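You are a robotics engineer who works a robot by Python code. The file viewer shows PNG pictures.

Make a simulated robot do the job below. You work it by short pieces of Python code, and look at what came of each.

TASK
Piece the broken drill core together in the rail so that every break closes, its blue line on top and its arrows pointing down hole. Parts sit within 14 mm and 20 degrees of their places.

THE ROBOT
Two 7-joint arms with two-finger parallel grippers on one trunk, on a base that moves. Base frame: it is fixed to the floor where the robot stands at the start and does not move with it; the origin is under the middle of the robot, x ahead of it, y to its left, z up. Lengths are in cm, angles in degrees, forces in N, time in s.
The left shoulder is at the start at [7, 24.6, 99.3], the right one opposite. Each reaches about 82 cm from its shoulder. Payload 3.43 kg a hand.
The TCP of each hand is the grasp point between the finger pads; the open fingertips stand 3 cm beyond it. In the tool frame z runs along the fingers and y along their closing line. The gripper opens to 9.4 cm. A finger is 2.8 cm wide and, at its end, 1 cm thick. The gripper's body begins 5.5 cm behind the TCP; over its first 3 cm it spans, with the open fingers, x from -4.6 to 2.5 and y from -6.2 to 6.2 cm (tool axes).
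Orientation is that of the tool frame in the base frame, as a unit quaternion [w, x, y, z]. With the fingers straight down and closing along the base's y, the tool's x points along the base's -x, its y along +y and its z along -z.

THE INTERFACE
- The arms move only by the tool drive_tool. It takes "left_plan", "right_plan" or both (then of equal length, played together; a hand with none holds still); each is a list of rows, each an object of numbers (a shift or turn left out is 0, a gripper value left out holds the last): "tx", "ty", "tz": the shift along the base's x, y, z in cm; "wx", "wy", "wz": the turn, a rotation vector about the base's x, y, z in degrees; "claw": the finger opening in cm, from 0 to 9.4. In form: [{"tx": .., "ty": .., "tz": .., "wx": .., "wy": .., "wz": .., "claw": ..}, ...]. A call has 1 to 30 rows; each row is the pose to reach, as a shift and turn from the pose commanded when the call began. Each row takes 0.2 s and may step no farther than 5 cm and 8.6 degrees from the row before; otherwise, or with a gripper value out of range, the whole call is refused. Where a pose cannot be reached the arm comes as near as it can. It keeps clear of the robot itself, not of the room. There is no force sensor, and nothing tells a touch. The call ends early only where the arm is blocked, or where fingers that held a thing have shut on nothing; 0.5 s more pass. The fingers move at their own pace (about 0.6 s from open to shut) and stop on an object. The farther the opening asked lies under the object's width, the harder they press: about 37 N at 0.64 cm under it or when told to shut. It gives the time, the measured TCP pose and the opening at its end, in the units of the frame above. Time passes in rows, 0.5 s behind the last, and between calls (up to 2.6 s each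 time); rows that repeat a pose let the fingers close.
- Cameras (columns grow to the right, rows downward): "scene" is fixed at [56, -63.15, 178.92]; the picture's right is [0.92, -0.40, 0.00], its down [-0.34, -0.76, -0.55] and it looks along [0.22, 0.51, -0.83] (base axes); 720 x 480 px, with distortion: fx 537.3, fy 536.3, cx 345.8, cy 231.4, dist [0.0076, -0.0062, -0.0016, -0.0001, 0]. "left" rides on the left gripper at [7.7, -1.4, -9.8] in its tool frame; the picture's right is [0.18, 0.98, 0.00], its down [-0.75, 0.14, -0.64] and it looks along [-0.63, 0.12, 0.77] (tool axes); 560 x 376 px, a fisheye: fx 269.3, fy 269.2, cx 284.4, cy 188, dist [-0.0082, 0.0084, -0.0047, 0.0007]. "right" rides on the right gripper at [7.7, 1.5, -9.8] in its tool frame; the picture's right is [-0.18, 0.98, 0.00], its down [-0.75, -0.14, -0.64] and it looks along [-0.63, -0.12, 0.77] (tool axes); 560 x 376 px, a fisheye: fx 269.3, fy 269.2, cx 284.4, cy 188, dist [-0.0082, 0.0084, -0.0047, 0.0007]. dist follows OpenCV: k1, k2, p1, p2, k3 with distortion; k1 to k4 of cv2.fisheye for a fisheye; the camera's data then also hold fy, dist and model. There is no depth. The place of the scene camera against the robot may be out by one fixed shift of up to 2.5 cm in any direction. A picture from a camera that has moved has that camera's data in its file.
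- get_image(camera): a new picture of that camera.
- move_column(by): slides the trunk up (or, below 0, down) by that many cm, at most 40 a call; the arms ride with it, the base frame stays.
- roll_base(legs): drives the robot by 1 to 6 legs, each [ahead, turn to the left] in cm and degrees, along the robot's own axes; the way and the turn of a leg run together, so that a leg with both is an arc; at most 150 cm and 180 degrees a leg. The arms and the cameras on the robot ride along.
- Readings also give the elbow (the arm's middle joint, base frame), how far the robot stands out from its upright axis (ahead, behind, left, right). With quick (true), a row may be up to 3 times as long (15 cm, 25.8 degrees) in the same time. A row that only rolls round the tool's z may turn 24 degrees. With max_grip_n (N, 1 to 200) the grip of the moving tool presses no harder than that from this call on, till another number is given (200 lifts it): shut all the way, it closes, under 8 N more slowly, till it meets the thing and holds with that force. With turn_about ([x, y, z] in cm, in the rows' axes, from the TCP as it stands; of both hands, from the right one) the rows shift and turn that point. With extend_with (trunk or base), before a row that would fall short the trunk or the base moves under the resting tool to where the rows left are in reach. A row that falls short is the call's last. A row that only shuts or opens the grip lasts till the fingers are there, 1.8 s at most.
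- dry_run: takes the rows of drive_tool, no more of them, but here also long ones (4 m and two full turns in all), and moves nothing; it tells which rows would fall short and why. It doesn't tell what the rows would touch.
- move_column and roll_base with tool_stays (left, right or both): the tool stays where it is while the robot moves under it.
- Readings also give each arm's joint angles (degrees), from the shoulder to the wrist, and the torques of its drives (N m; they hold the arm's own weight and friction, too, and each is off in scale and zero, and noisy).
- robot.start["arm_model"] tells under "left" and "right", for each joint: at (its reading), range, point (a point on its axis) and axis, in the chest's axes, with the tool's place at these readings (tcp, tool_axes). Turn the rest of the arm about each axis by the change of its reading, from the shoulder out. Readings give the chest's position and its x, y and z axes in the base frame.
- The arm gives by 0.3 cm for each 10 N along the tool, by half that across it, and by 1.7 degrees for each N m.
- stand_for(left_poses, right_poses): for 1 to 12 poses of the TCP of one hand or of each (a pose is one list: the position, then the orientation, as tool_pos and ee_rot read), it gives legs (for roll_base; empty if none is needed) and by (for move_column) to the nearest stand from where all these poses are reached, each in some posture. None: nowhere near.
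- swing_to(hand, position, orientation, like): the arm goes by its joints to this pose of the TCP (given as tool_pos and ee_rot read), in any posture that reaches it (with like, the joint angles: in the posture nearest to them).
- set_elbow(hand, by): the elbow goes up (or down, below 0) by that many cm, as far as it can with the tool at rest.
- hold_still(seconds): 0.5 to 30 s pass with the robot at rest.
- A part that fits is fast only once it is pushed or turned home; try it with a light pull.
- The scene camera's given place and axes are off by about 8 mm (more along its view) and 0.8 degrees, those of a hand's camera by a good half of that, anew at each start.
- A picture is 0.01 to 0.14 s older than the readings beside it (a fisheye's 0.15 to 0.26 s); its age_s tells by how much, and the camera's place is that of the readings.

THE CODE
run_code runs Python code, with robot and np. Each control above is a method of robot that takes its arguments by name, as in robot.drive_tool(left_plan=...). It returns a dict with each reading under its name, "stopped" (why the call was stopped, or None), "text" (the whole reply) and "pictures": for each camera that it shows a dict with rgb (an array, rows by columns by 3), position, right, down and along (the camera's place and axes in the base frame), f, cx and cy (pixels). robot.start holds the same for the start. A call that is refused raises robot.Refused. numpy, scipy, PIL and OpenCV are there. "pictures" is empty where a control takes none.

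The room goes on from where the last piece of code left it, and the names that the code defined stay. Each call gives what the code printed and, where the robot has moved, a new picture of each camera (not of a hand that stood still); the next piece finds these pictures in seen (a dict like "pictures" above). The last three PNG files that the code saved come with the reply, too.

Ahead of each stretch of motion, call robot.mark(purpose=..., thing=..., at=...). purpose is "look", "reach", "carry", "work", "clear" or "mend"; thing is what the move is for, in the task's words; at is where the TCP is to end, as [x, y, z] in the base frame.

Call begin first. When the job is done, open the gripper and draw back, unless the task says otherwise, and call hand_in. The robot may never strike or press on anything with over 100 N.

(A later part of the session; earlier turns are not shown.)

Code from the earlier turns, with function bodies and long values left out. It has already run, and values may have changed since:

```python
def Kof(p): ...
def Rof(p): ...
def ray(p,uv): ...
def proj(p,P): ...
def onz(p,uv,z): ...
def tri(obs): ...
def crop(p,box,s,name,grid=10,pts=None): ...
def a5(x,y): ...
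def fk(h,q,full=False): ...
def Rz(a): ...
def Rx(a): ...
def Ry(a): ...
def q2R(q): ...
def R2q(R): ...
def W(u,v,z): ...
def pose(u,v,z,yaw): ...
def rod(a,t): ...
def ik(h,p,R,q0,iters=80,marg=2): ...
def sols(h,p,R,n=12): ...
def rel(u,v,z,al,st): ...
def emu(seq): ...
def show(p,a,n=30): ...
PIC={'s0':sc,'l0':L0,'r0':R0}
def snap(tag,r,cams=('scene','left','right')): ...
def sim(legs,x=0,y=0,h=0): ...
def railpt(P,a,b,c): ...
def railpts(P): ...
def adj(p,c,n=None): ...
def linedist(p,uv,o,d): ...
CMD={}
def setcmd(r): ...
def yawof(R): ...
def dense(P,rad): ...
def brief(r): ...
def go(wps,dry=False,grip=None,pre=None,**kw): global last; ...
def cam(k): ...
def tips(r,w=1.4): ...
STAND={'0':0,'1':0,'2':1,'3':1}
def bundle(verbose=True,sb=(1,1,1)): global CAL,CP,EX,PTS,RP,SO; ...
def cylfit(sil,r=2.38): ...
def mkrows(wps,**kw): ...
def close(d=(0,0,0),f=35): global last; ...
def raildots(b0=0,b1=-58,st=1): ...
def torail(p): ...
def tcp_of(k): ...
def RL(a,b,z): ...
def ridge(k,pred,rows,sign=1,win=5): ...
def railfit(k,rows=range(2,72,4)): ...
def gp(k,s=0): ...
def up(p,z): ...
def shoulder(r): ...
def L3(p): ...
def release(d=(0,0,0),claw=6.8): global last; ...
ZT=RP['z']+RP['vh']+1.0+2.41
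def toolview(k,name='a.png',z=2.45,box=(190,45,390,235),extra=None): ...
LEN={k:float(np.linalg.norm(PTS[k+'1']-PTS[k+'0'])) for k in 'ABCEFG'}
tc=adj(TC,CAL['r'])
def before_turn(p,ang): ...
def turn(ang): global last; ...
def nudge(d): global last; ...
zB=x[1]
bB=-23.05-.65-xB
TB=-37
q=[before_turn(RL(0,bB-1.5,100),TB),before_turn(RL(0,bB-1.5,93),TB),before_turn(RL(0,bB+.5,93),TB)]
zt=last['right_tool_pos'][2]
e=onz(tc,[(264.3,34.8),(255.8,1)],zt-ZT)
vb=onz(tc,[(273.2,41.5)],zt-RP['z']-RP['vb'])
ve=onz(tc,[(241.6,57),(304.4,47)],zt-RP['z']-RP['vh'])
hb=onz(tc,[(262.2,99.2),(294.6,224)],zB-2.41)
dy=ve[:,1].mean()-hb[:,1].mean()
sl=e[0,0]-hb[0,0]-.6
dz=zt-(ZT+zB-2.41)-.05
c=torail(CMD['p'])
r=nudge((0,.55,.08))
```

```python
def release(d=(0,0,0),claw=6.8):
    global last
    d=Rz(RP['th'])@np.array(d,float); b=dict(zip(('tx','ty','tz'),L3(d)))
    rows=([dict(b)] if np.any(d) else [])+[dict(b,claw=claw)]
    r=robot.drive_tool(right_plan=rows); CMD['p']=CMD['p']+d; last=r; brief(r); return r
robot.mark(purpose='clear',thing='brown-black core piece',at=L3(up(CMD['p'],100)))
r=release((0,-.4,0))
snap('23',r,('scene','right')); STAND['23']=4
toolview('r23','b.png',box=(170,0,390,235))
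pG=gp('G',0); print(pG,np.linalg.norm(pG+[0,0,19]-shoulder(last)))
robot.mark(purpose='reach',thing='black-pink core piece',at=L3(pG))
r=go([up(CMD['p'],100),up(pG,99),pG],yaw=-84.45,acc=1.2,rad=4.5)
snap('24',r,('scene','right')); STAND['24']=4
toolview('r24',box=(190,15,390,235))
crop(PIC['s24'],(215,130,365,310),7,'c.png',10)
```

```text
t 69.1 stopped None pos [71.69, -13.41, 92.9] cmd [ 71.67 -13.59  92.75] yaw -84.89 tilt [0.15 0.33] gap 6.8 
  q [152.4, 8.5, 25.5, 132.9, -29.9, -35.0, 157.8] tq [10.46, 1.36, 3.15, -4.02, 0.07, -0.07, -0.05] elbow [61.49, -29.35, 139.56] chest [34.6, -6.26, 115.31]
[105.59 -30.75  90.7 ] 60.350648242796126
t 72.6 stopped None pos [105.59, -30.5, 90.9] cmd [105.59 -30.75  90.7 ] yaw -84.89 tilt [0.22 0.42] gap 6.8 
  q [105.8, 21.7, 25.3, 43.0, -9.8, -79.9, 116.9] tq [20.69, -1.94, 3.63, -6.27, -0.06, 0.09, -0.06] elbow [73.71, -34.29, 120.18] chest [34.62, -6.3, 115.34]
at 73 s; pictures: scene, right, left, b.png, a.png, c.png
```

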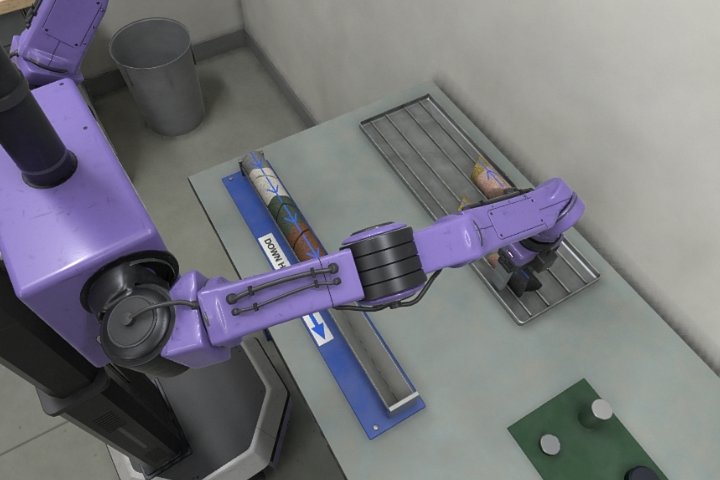

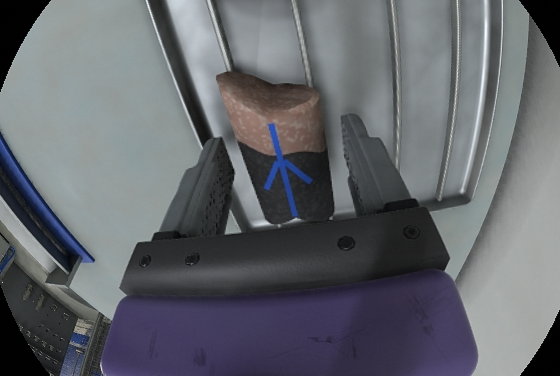

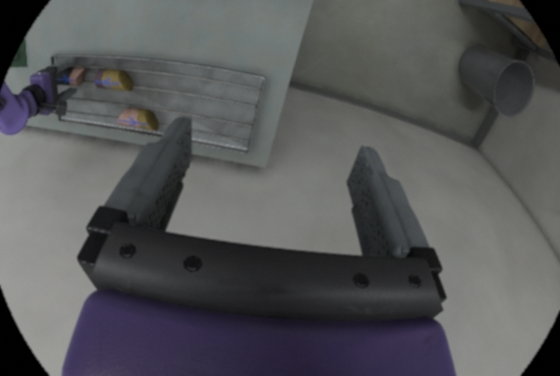

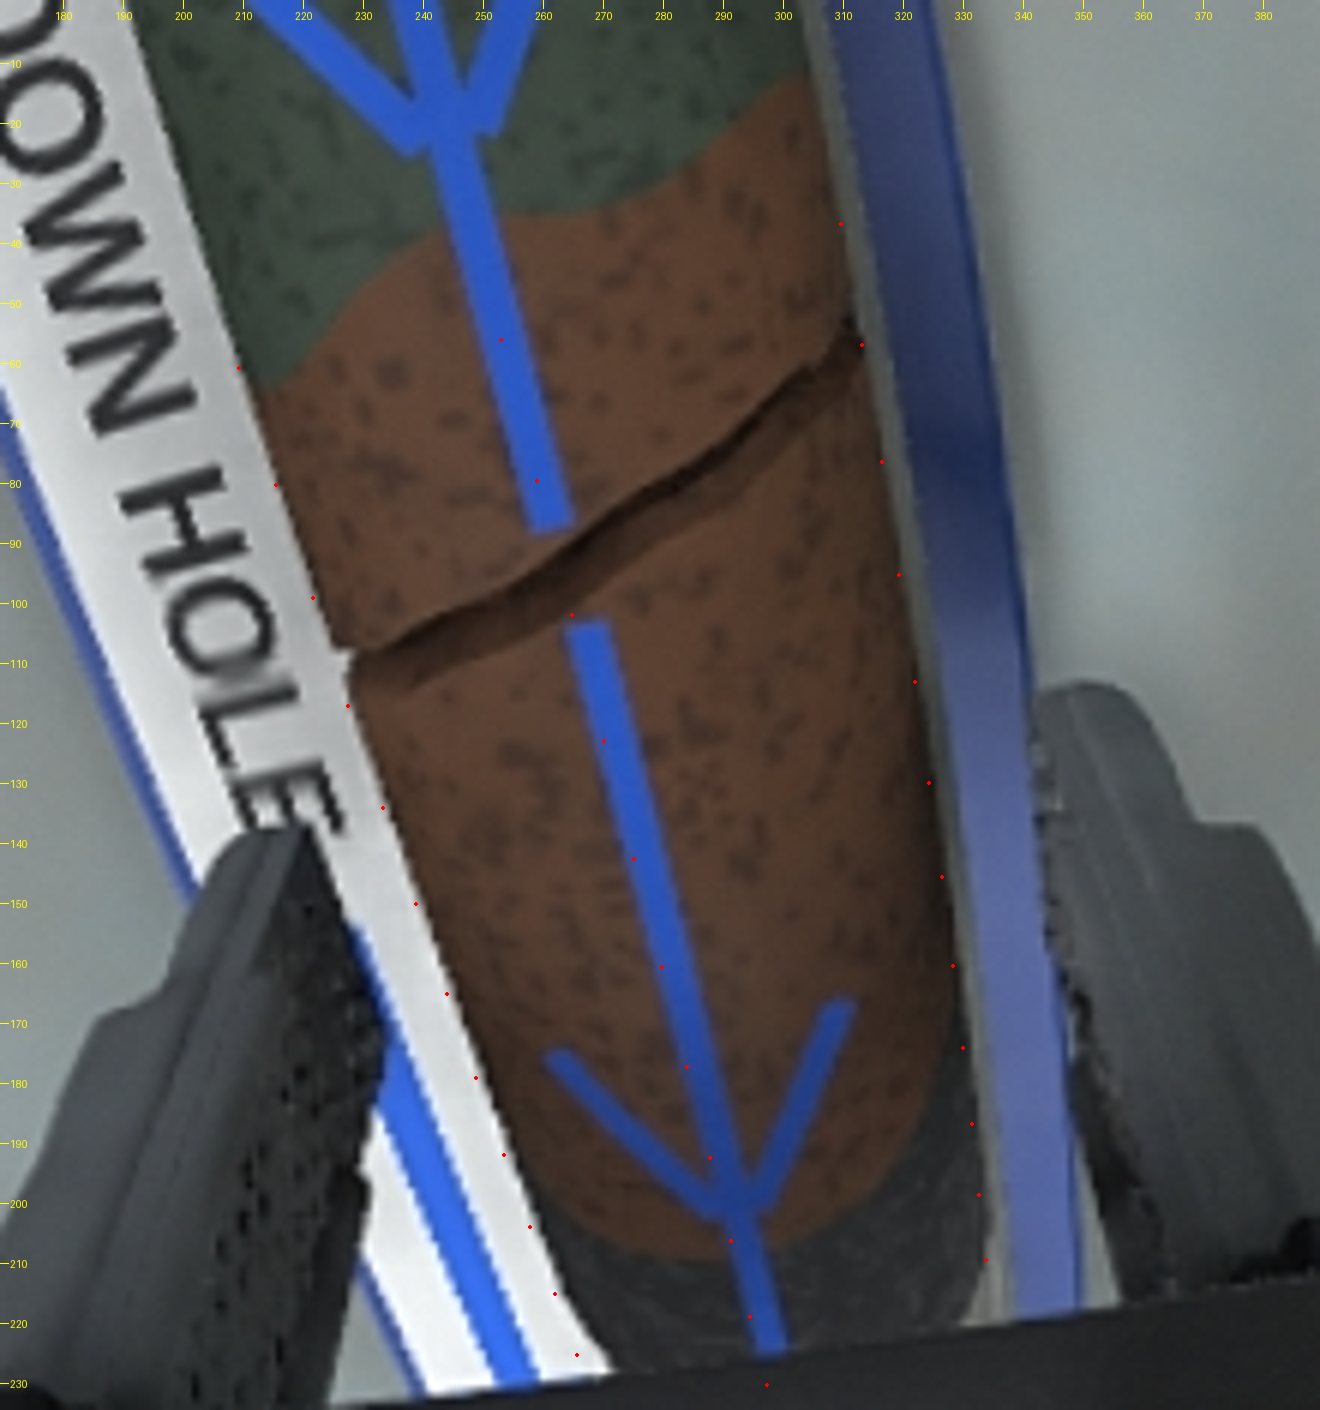

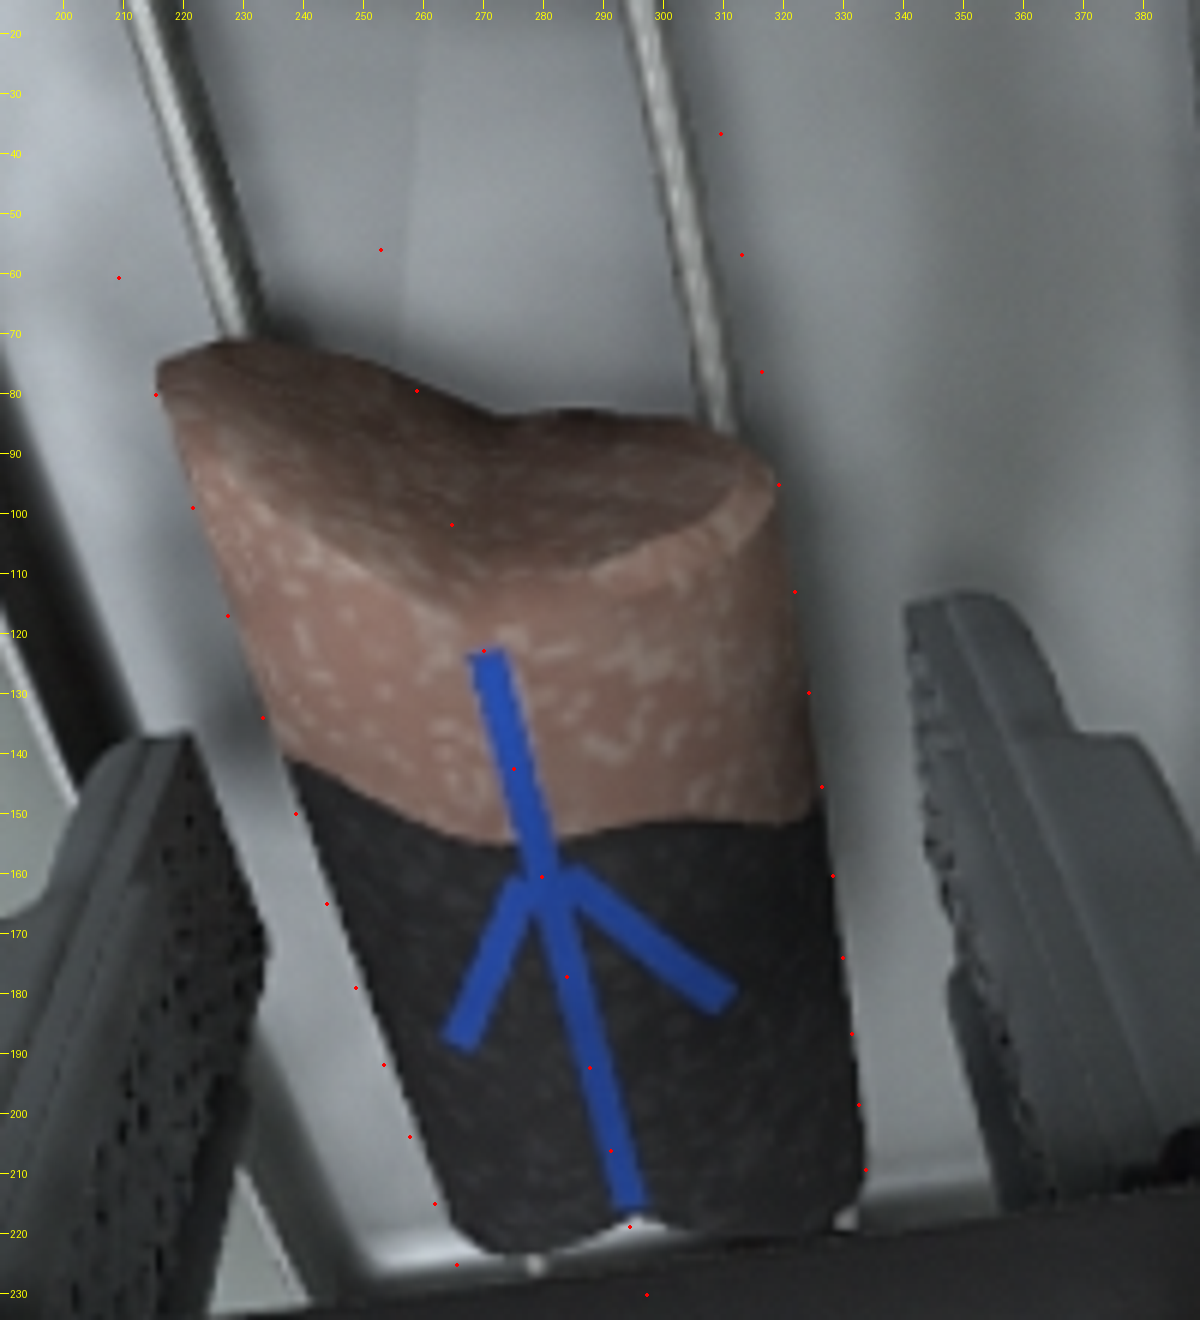

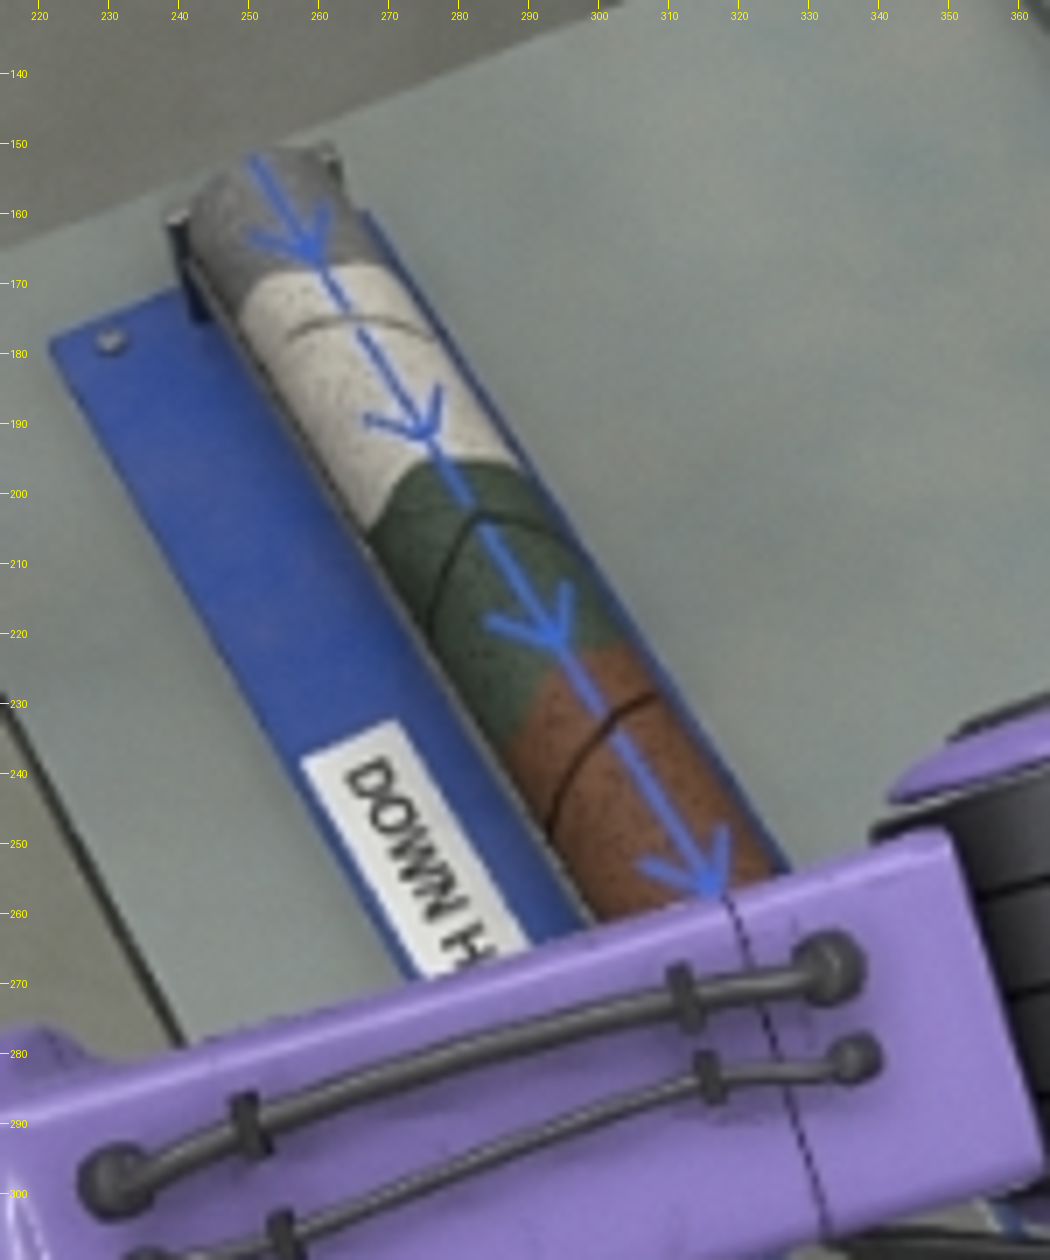

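```python
setcmd(last)
x=cylfit([(217,81),(222.7,99),(228.7,117),(234.3,134),(240,150),(245.2,165),(250,179),(254.7,192),(259.2,204),(321.7,113),(324,130),(328.2,160.5),(331.4,187),(332.7,198.5)])
xl=onz(tc,[(270.3,122.6),(294.6,216.6)],x[1]-2.41); print(xl, onz(tc,[(273,84)],x[1]+2.38))
dz=x[1]-2.43; zG=2.43
bG=-33.06-.72+xl[1,0]; print(bG,dz)
r=close(np.array([x[0]+.08,0,-dz]))
assert 4.4<r['right_finger_gap']<4.9
robot.mark(purpose='carry',thing='black-pink core piece',at=L3(RL(0,bG,92.9)))
go([up(CMD['p'],100),RL(0,bG-1.3,100),RL(0,bG-1.3,98.7)],yaw=95.6,acc=1.2,rad=4,y0=5,y1=.5)
snap('25',last,('scene','right')); STAND['25']=4
x,E=railfit('r25',range(2,62,4)); toolview('r25',extra=raildots(),box=(190,0,390,235))
```

```text
y -0.00 z 2.66 yaw -0.17 pitch 0.02 [-0.01  0.    0.    0.01 -0.   -0.    0.01  0.   -0.01  0.   -0.01  0.    0.    0.    0.  ]
[[ 2.92 -0.02  0.25]
 [-3.03  0.    0.25]] [[ 3.18 -0.05  5.04]]
-36.813658095737665 0.23483351648919237
t 73.5 stopped None pos [105.67, -30.66, 90.79] cmd [105.67 -30.5   90.67] yaw -84.81 tilt [0.31 0.34] gap 4.69 
  q [105.6, 21.6, 25.3, 42.7, -9.8, -79.8, 116.7] tq [18.76, -1.26, 3.25, -4.82, 0.12, 0.1, -0.04] elbow [73.89, -34.42, 120.07] chest [34.55, -6.28, 115.34]
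t 79.5 stopped None pos [72.77, -24.01, 98.61] cmd [ 72.68 -23.85  98.7 ] yaw 95.43 tilt [-0.11  0.56] gap 4.69 
  q [141.9, 70.3, 41.8, 138.8, -49.5, -94.9, 3.1] tq [9.84, -6.01, 8.32, -1.86, -0.07, 0.07, 0.01] elbow [58.79, -54.39, 122.95] chest [34.52, -6.25, 115.27]
rail in tool: y -0.07 edge z 9.12 seat z 8.12 yaw -0.00 rms 0.15 {'n': 15, 'f': 15, 'b': 15}
at 79 s; pictures: scene, right, a.png
```

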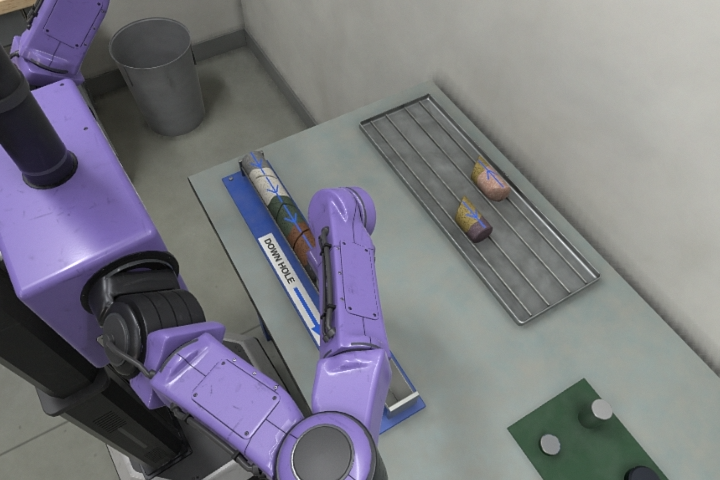

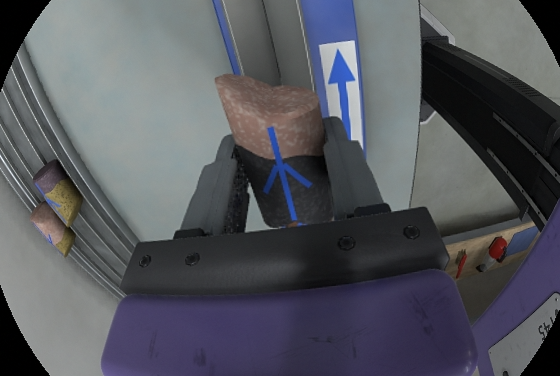

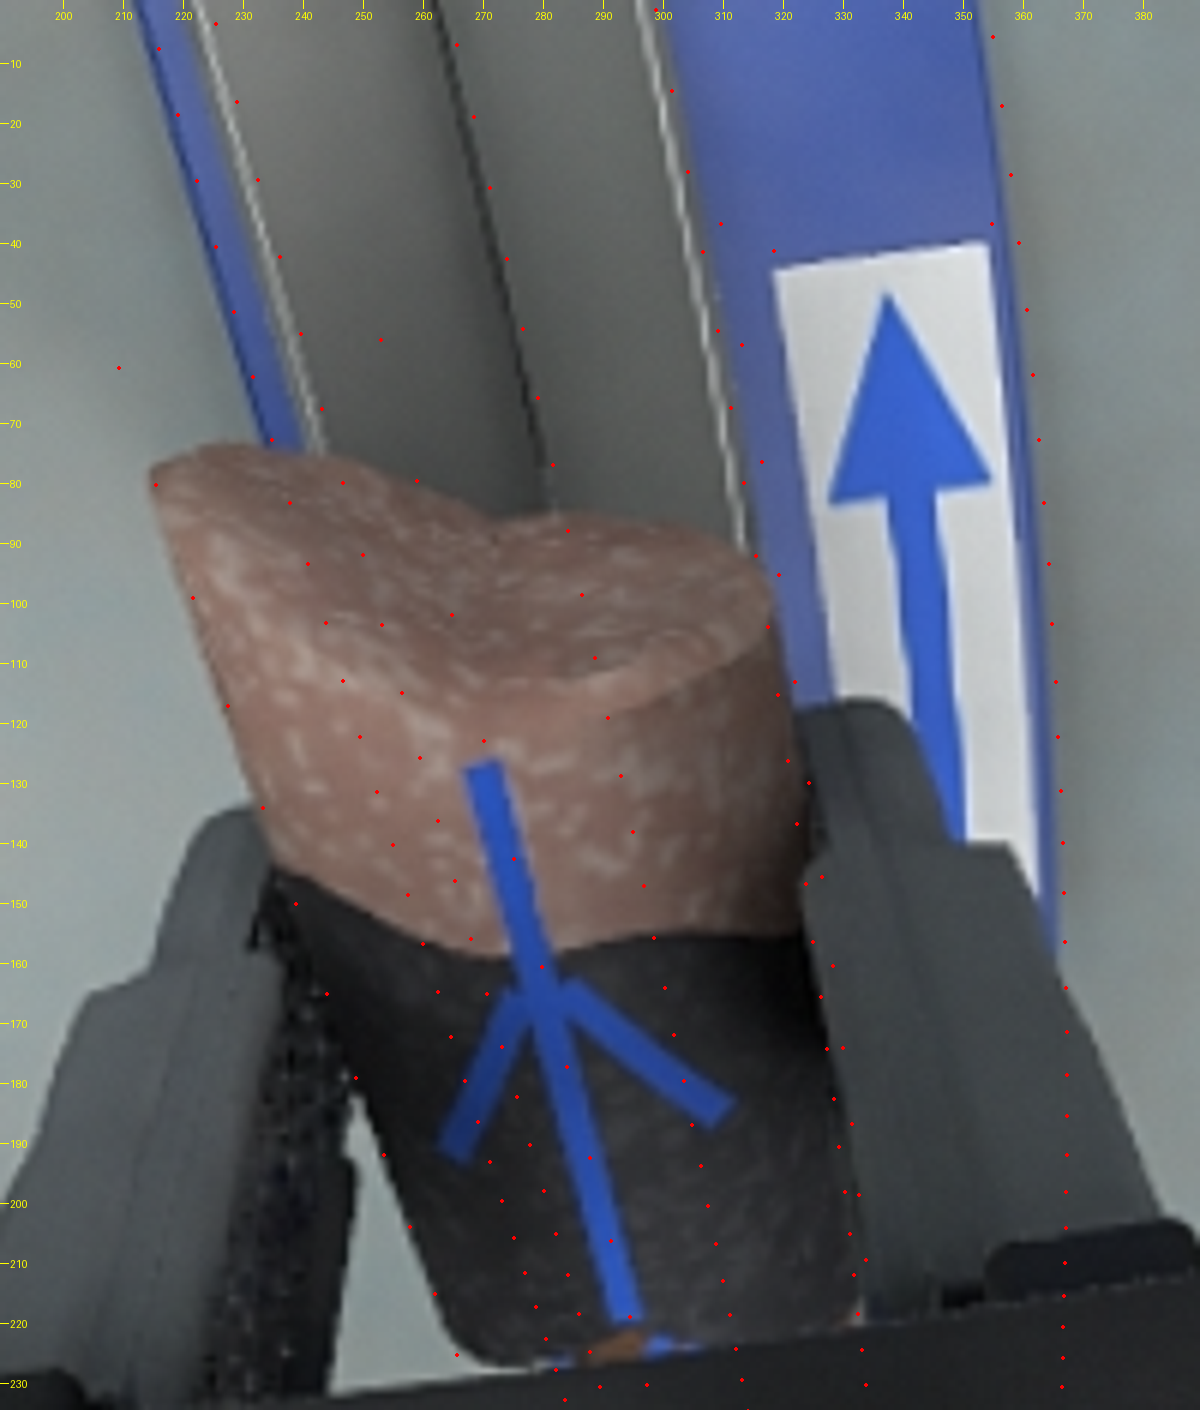

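```python
setcmd(last); c=torail(CMD['p'])
hb=onz(tc,[(269.6,126.5),(294.2,219.7)],zG-2.41); print(hb,c,onz(tc,[(318.3,44.3),(354.2,39.8)],9.12+RP['vh']),RP['l1'],torail(tcp_of('r25')[0]))
bG=-33.78+hb[1,0]
r=go([RL(c[0],c[1]+.1,c[2]-5.6),RL(c[0],bG+.15,c[2]-5.68)],yaw=95.6,v=1.8,rad=.6,acc=.45,y1=2)
snap('26',r,('scene','right')); STAND['26']=4
x,E=railfit('r26',range(2,62,4)); toolview('r26',box=(190,20,390,235))
```

```text
[[ 2.85 -0.06  0.02]
 [-3.04 -0.02  0.02]] [  0.07 -38.29  98.61] [[ 3.77  3.55 12.37]
 [ 3.78  6.6  12.37]] -42.309979967915595 [  0.09 -38.37  98.52]
t 81.4 stopped None pos [72.71, -22.54, 92.97] cmd [ 72.61 -22.4   92.93] yaw 95.59 tilt [ 0.34 -0.31] gap 4.69 
  q [132.2, 63.4, 39.9, 138.3, -62.6, -83.0, 4.0] tq [9.51, -4.86, 7.24, 0.21, 0.32, 0.37, -0.14] elbow [61.97, -51.91, 123.25] chest [34.53, -6.27, 115.27]
rail in tool: y -0.17 edge z 3.72 seat z 2.72 yaw 0.89 rms 4.83 {'n': 8, 'f': 0, 'b': 12}
at 81 s; pictures: scene, right, a.png
```

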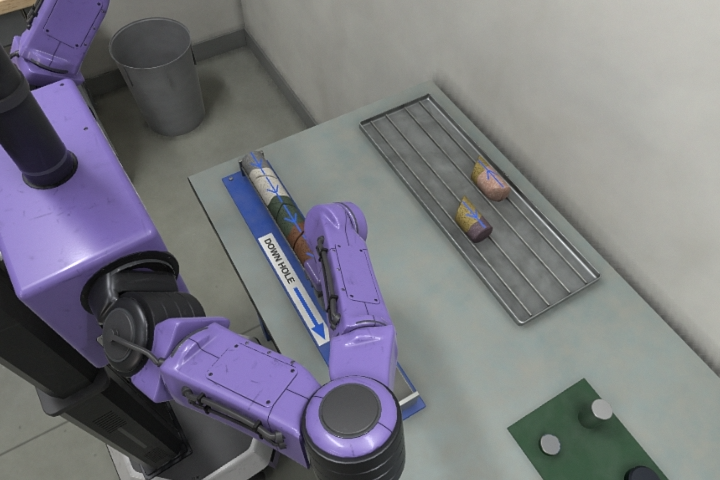

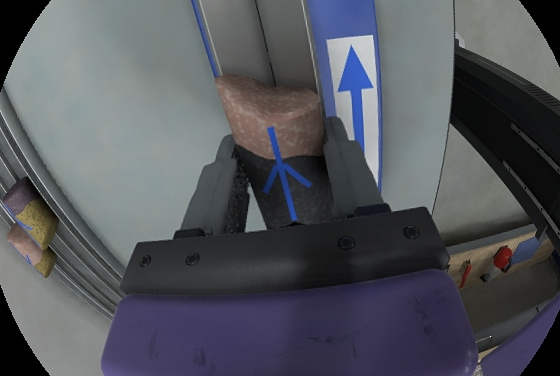

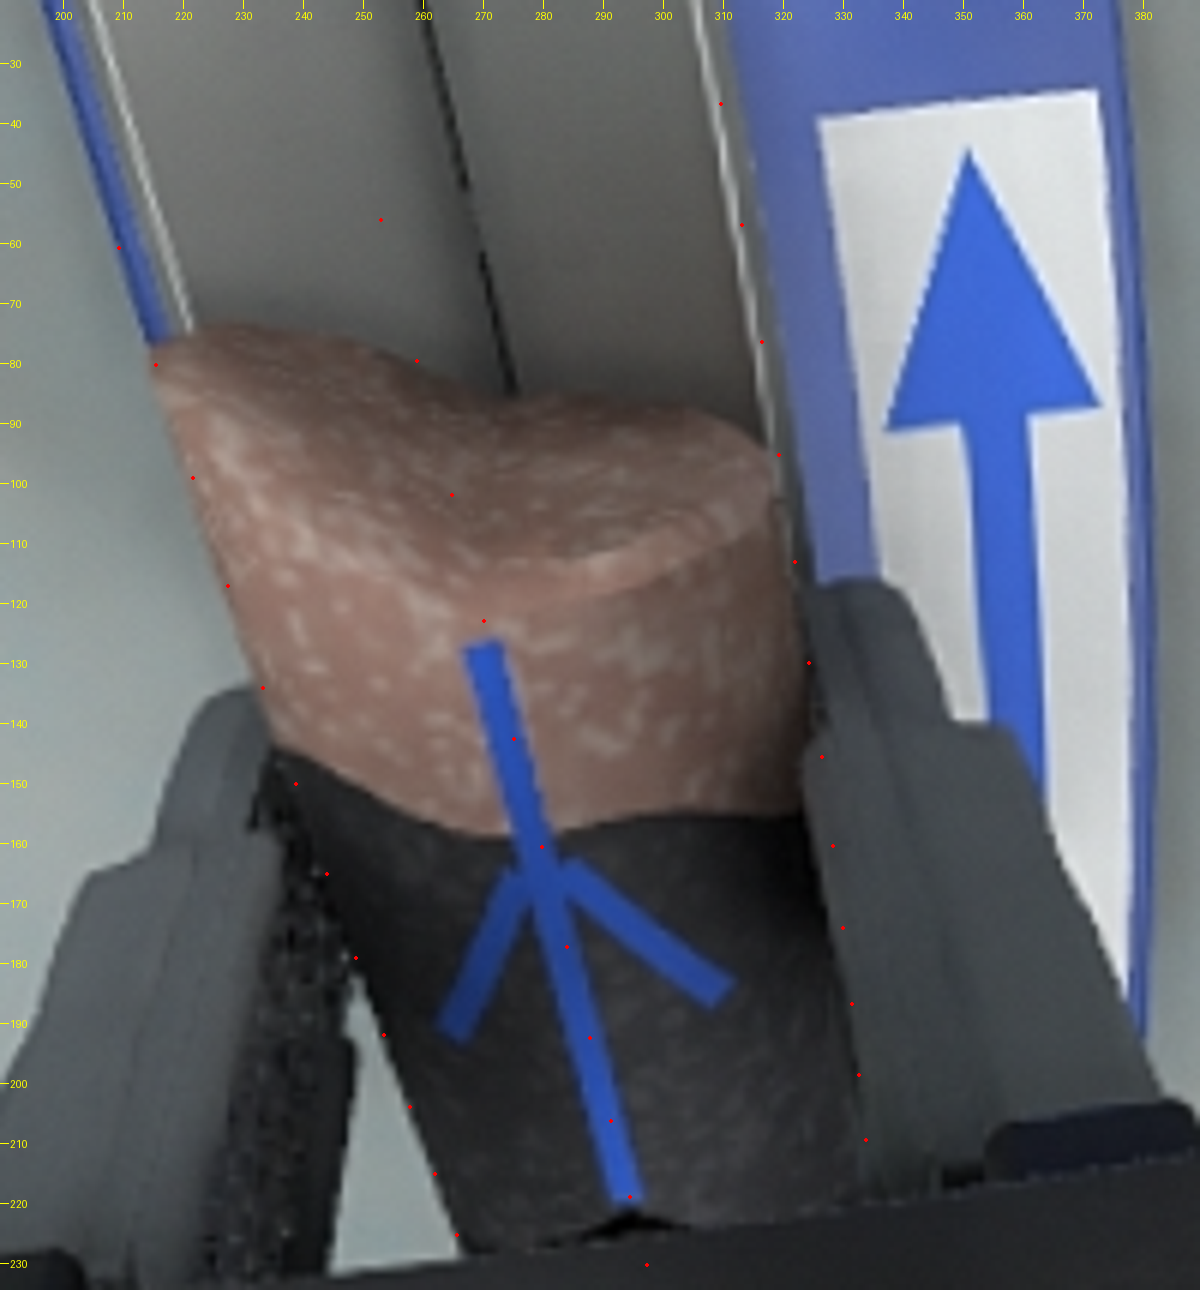

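```python
robot.mark(purpose='work',thing='black-pink core piece',at=L3(CMD['p']+[0,.3,0]))
r=nudge((0,.3,0))
snap('27',r,('scene','right')); STAND['27']=4
toolview('r27',box=(190,20,390,235))
print(onz(tc,[(325.5,39),(372.5,34.2)],3.45+RP['vh']))
```

```text
t 81.9 stopped None pos [72.6, -22.4, 93.12] cmd [ 72.58 -22.1   92.93] yaw 95.51 tilt [ 0.34 -0.31] gap 4.69 
  q [132.1, 62.6, 40.1, 138.2, -62.5, -82.6, 4.4] tq [8.97, -5.11, 7.46, 0.84, 0.69, 0.96, -0.22] elbow [62.18, -51.75, 123.88] chest [34.63, -6.37, 115.22]
[[5.07 3.57 6.7 ]
 [5.06 6.6  6.7 ]]
at 82 s; pictures: scene, a.png
```

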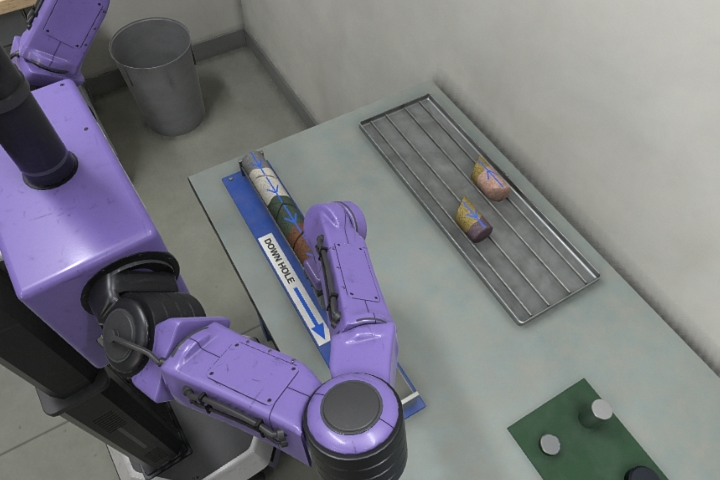

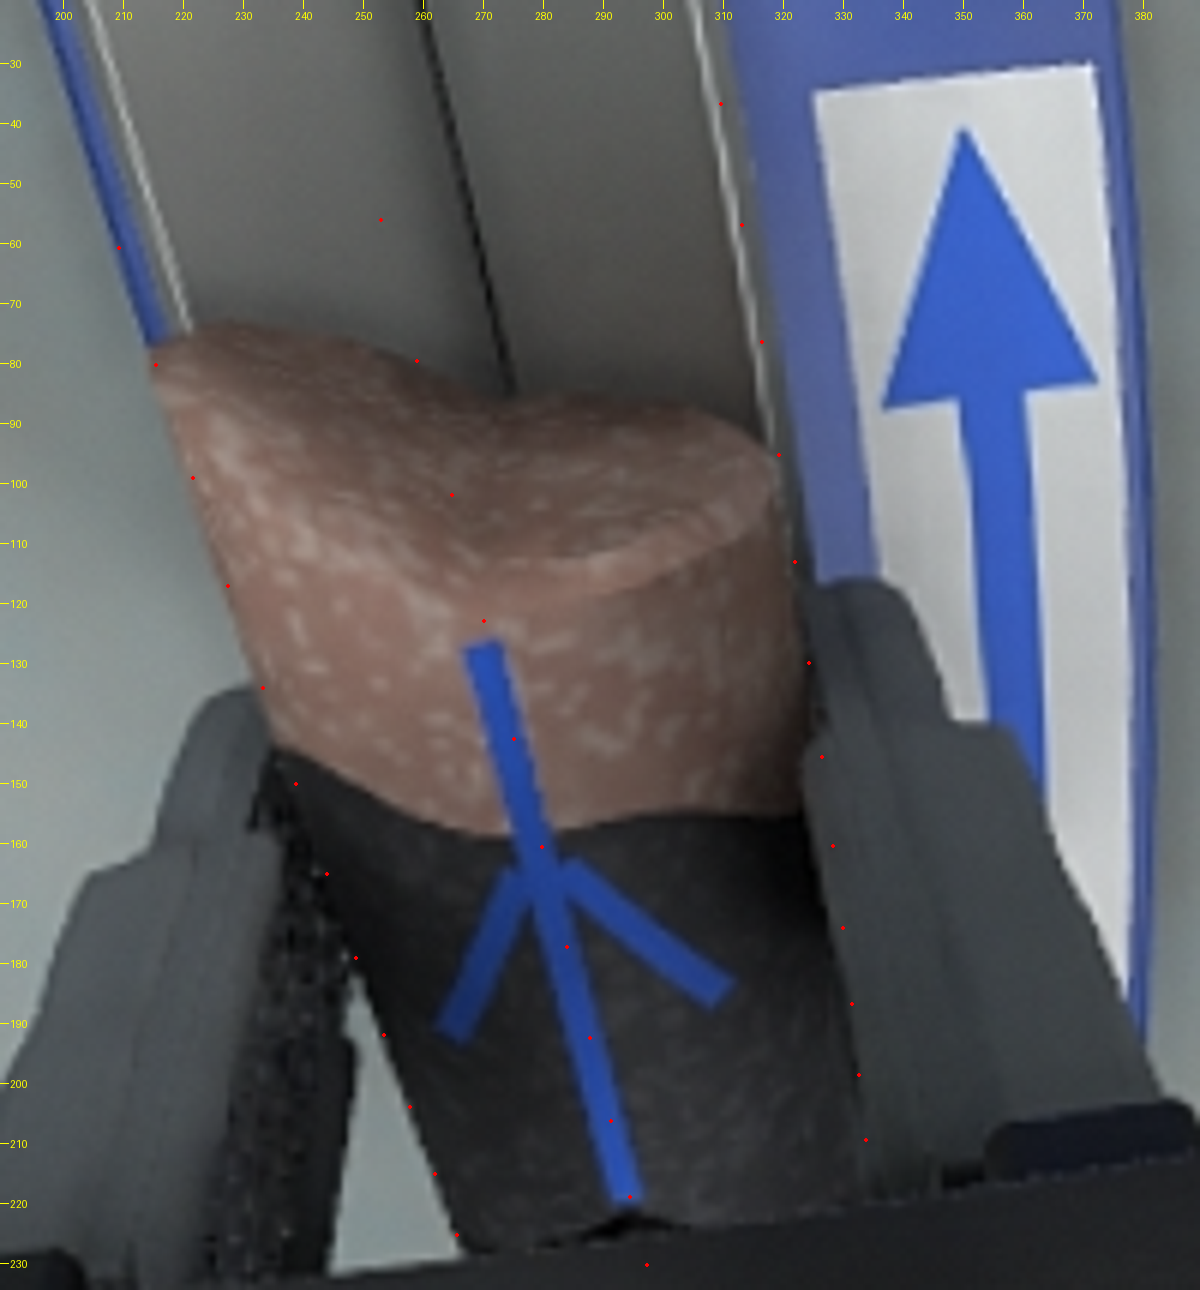

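```python
PTS['D0']=onz(cam('s0'),[a5(767,535)],90.6)[0]; LEN['D']=float(np.linalg.norm(PTS['D1']-PTS['D0'])); pD=gp('D',.35); print(pD,LEN['D'])
robot.mark(purpose='clear',thing='black-pink core piece',at=L3(up(CMD['p'],100)))
r=release()
snap('28',r,('scene','right')); STAND['28']=4
toolview('r28','b.png',box=(190,15,390,235))
r=go([up(CMD['p'],100)],acc=1.6)
robot.mark(purpose='reach',thing='pink-yellow core piece',at=L3(pD))
r=turn(25); setcmd(r)
snap('29',r,('scene','right')); STAND['29']=5
print(np.linalg.norm(pD+[0,0,19]-shoulder(last)))
r=go([up(pD,99),pD],yaw=95.55,acc=1.2,rad=4.5,y1=6)
snap('30',r,('scene','right')); STAND['30']=5
toolview('r30',box=(190,15,390,235))
crop(PIC['s30'],(270,220,440,440),6,'c.png')
```

```text
[113.02  -9.38  90.7 ] 8.263191330182112
t 82.8 stopped None pos [72.52, -22.2, 92.95] cmd [ 72.58 -22.1   92.93] yaw 95.75 tilt [ 0.25 -0.23] gap 6.78 
  q [131.8, 62.5, 40.1, 138.2, -62.8, -82.2, 4.2] tq [10.45, -3.56, 7.07, -0.84, -0.04, -0.06, -0.07] elbow [62.1, -51.97, 123.64] chest [34.59, -6.31, 115.25]
t 84.3 stopped None pos [72.51, -22.36, 100.06] cmd [ 72.58 -22.1  100.  ] yaw 95.75 tilt [ 0.25 -0.23] gap 6.78 
  q [143.0, 64.5, 43.8, 138.1, -46.0, -93.0, 4.6] tq [9.81, -5.37, 7.16, -2.64, 0.06, -0.11, -0.03] elbow [59.98, -52.57, 125.51] chest [34.62, -6.35, 115.31]
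turned 24.93655398758002 [35.28, -5.91, 34.4]
t 86.3 stopped None pos [75.89, -4.68, 99.94] cmd [ 75.56  -4.5  100.  ] yaw 120.67 tilt [ 0.4  -0.23] gap 6.78 
  q [142.9, 64.3, 43.8, 138.1, -46.1, -92.8, 4.5] tq [9.45, -5.21, 7.16, -2.46, 0.0, -0.04, -0.03] elbow [77.37, -37.5, 125.59] chest [34.5, -6.22, 115.29]
60.583310281991814
t 89.6 stopped None pos [112.76, -9.38, 90.88] cmd [113.02  -9.38  90.7 ] yaw 95.51 tilt [-0.17  0.15] gap 6.78 
  q [100.9, 39.7, 47.5, 42.7, -31.3, -87.5, -40.7] tq [19.0, -1.75, 5.31, -4.49, -0.07, 0.04, -0.07] elbow [83.31, -22.89, 117.97] chest [34.74, -6.31, 115.5]
at 90 s; pictures: scene, right, left, b.png, a.png, c.png
```

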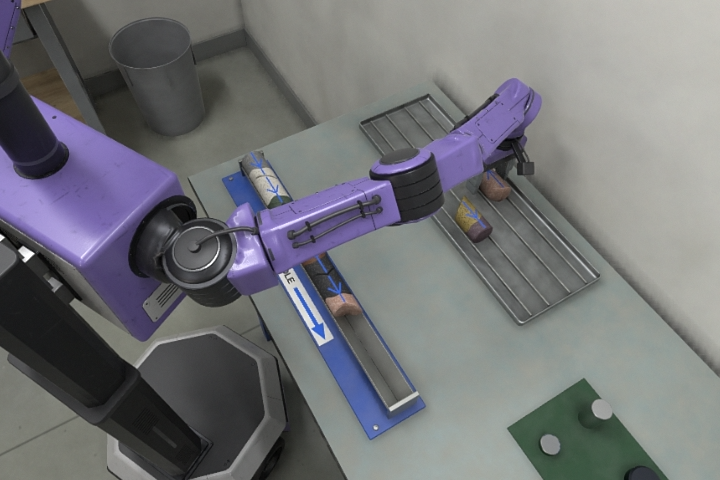

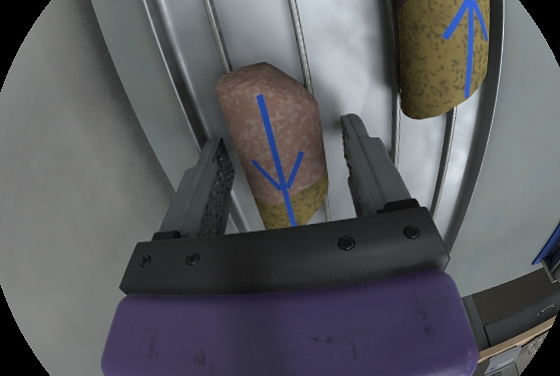

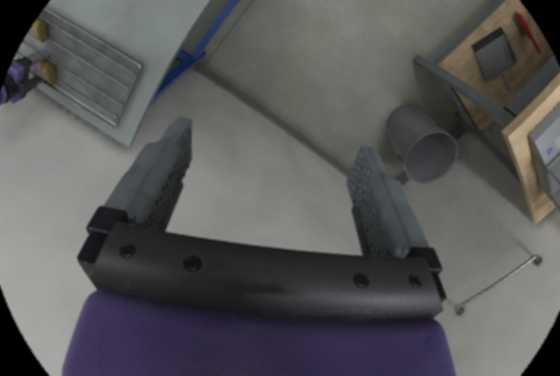

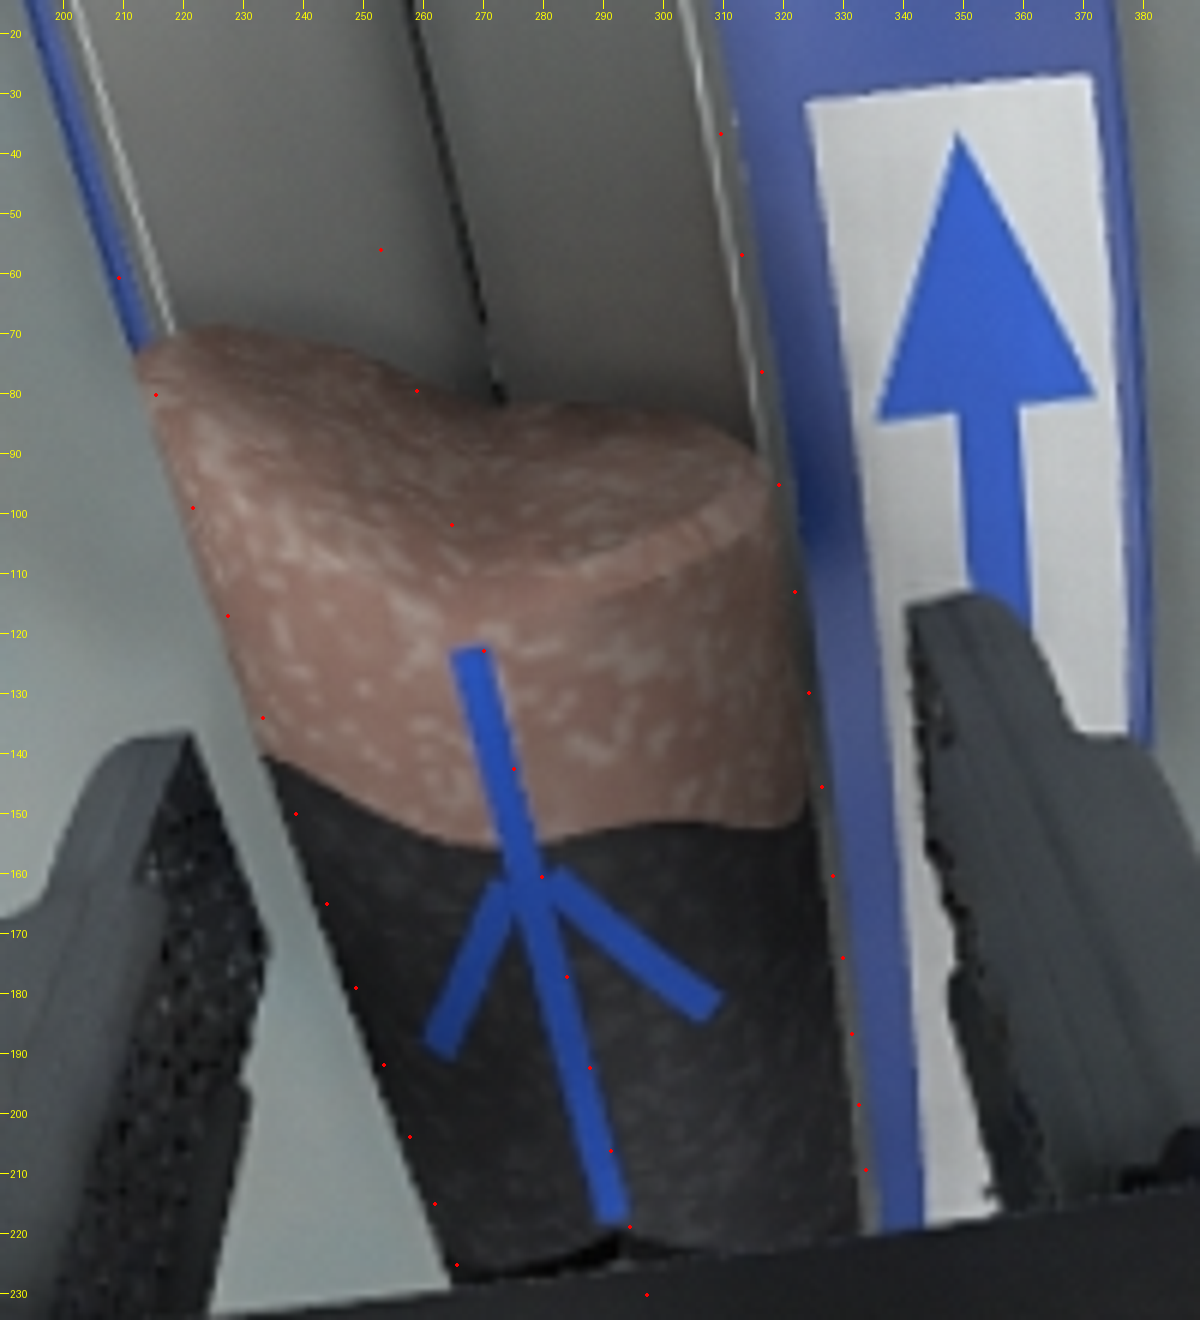

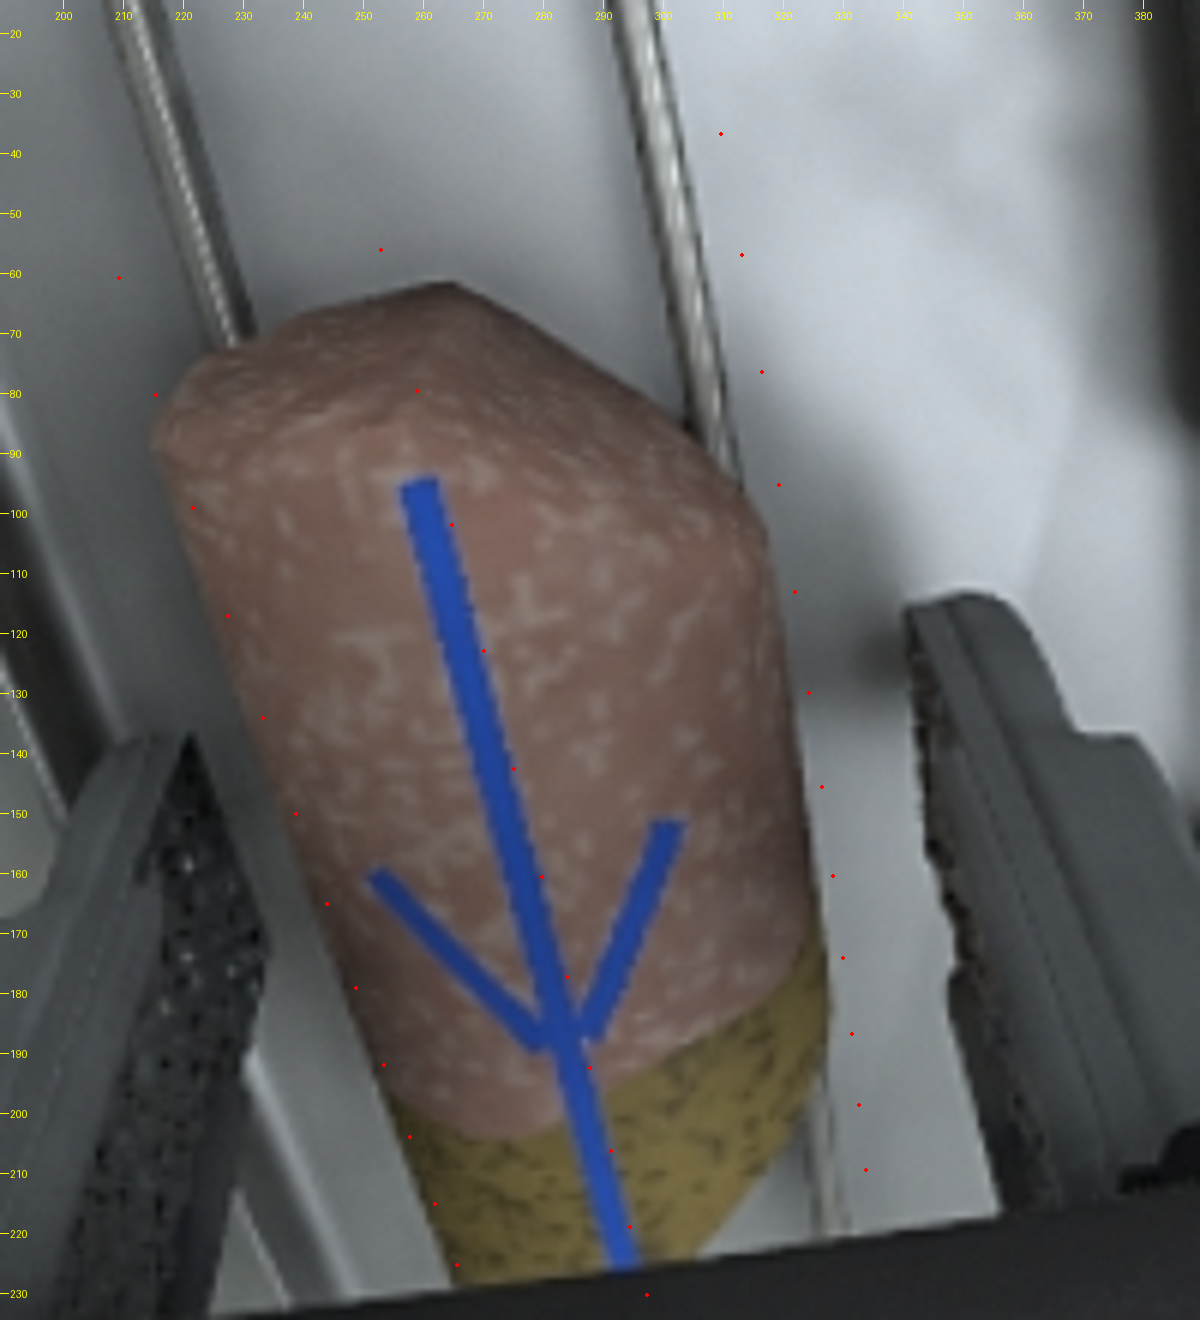

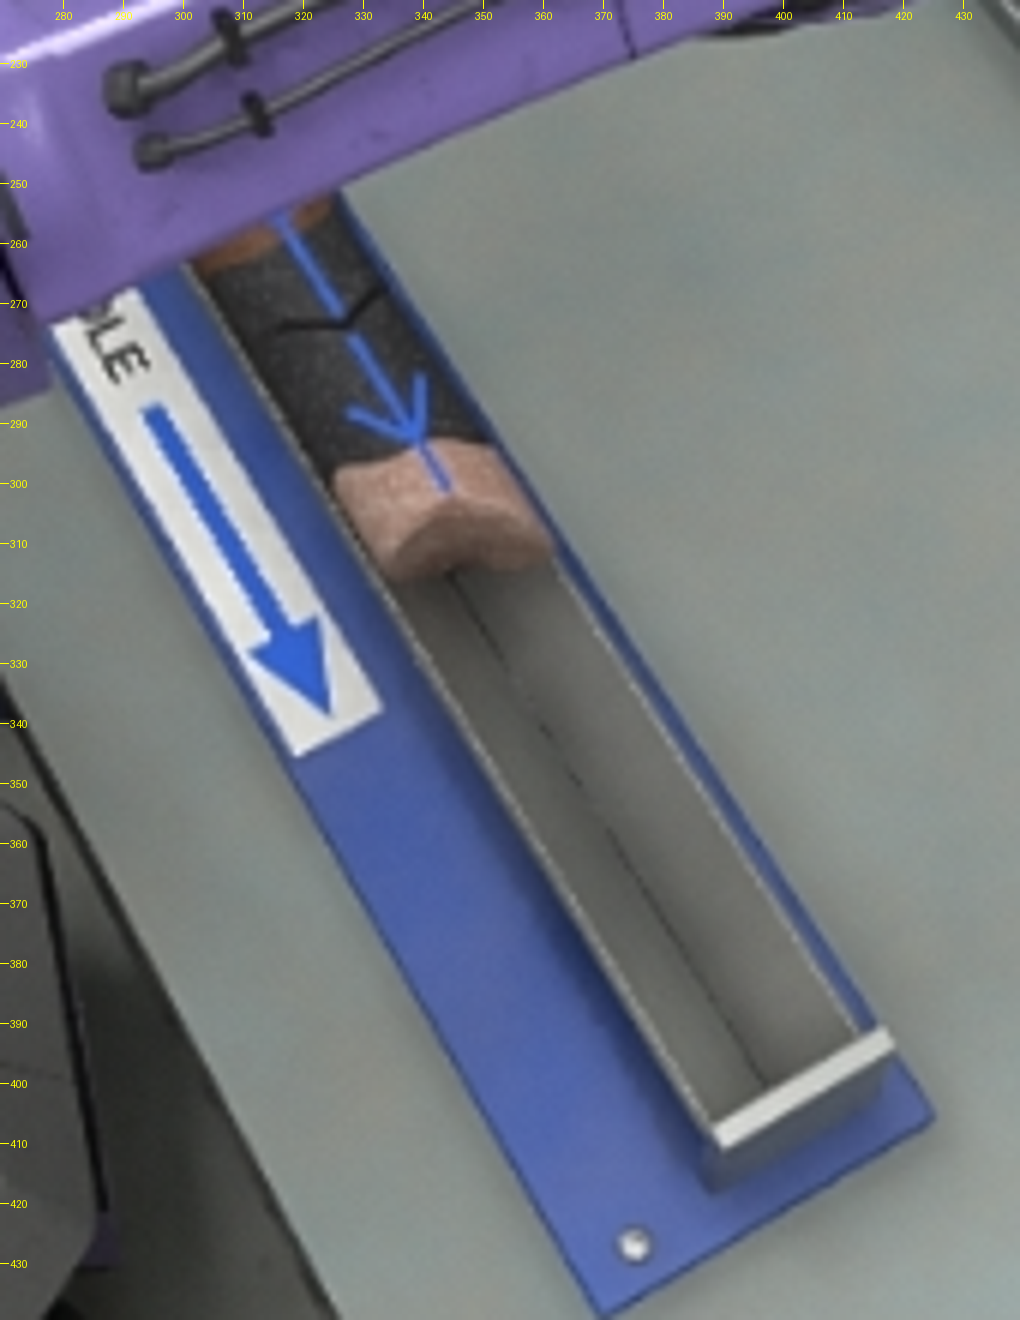

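```python
setcmd(last)
x=cylfit([(215.3,90),(218.5,100),(224,117),(229.8,134),(235.2,150),(240.3,165),(245.3,179),(250,192),(254.5,204),(258.7,215),(318,113),(320.4,130),(322.7,145.5),(324.7,160.5),(326.5,174)])
xl=onz(tc,[(258.8,94.5),(293.3,224)],x[1]-2.41); print(xl); xD=x.copy()
print([torail(q) for q in onz(cam('s0'),[(344.2,301.4),(328.3,275.3),(326.3,272.2)],ZT)])
bD=-39.7-.72-xl[0,0]; TD=-25
q=[before_turn(RL(0,bD-1.3,100),TD),before_turn(RL(0,bD-1.3,93),TD),before_turn(RL(0,bD+.5,93),TD)]
rows,p,R=mkrows([up(CMD['p'],100),q[0]],yaw=-84.4-TD,acc=1.0,rad=4,y0=5)
for qq in q[1:]:
    d=qq-CMD['p']; rows.append(dict(rows[-1],tx=float(d[0]),ty=float(d[1]),tz=float(d[2])))
print(len(rows),robot.dry_run(right_plan=rows)['text'])
```

```text
y -0.21 z 2.50 yaw 0.24 pitch 0.21 [-0.01 -0.01  0.   -0.    0.    0.01  0.01  0.01 -0.   -0.01 -0.   -0.01  0.    0.    0.01  0.01]
[[ 4.36 -0.17  0.09]
 [-3.45 -0.15  0.09]]
[array([ -0.01, -39.68,  92.83]), array([  0.06, -33.82,  92.83]), array([  0.06, -33.09,  92.83])]
26 every row is in reach
at 90 s; pictures: scene
```

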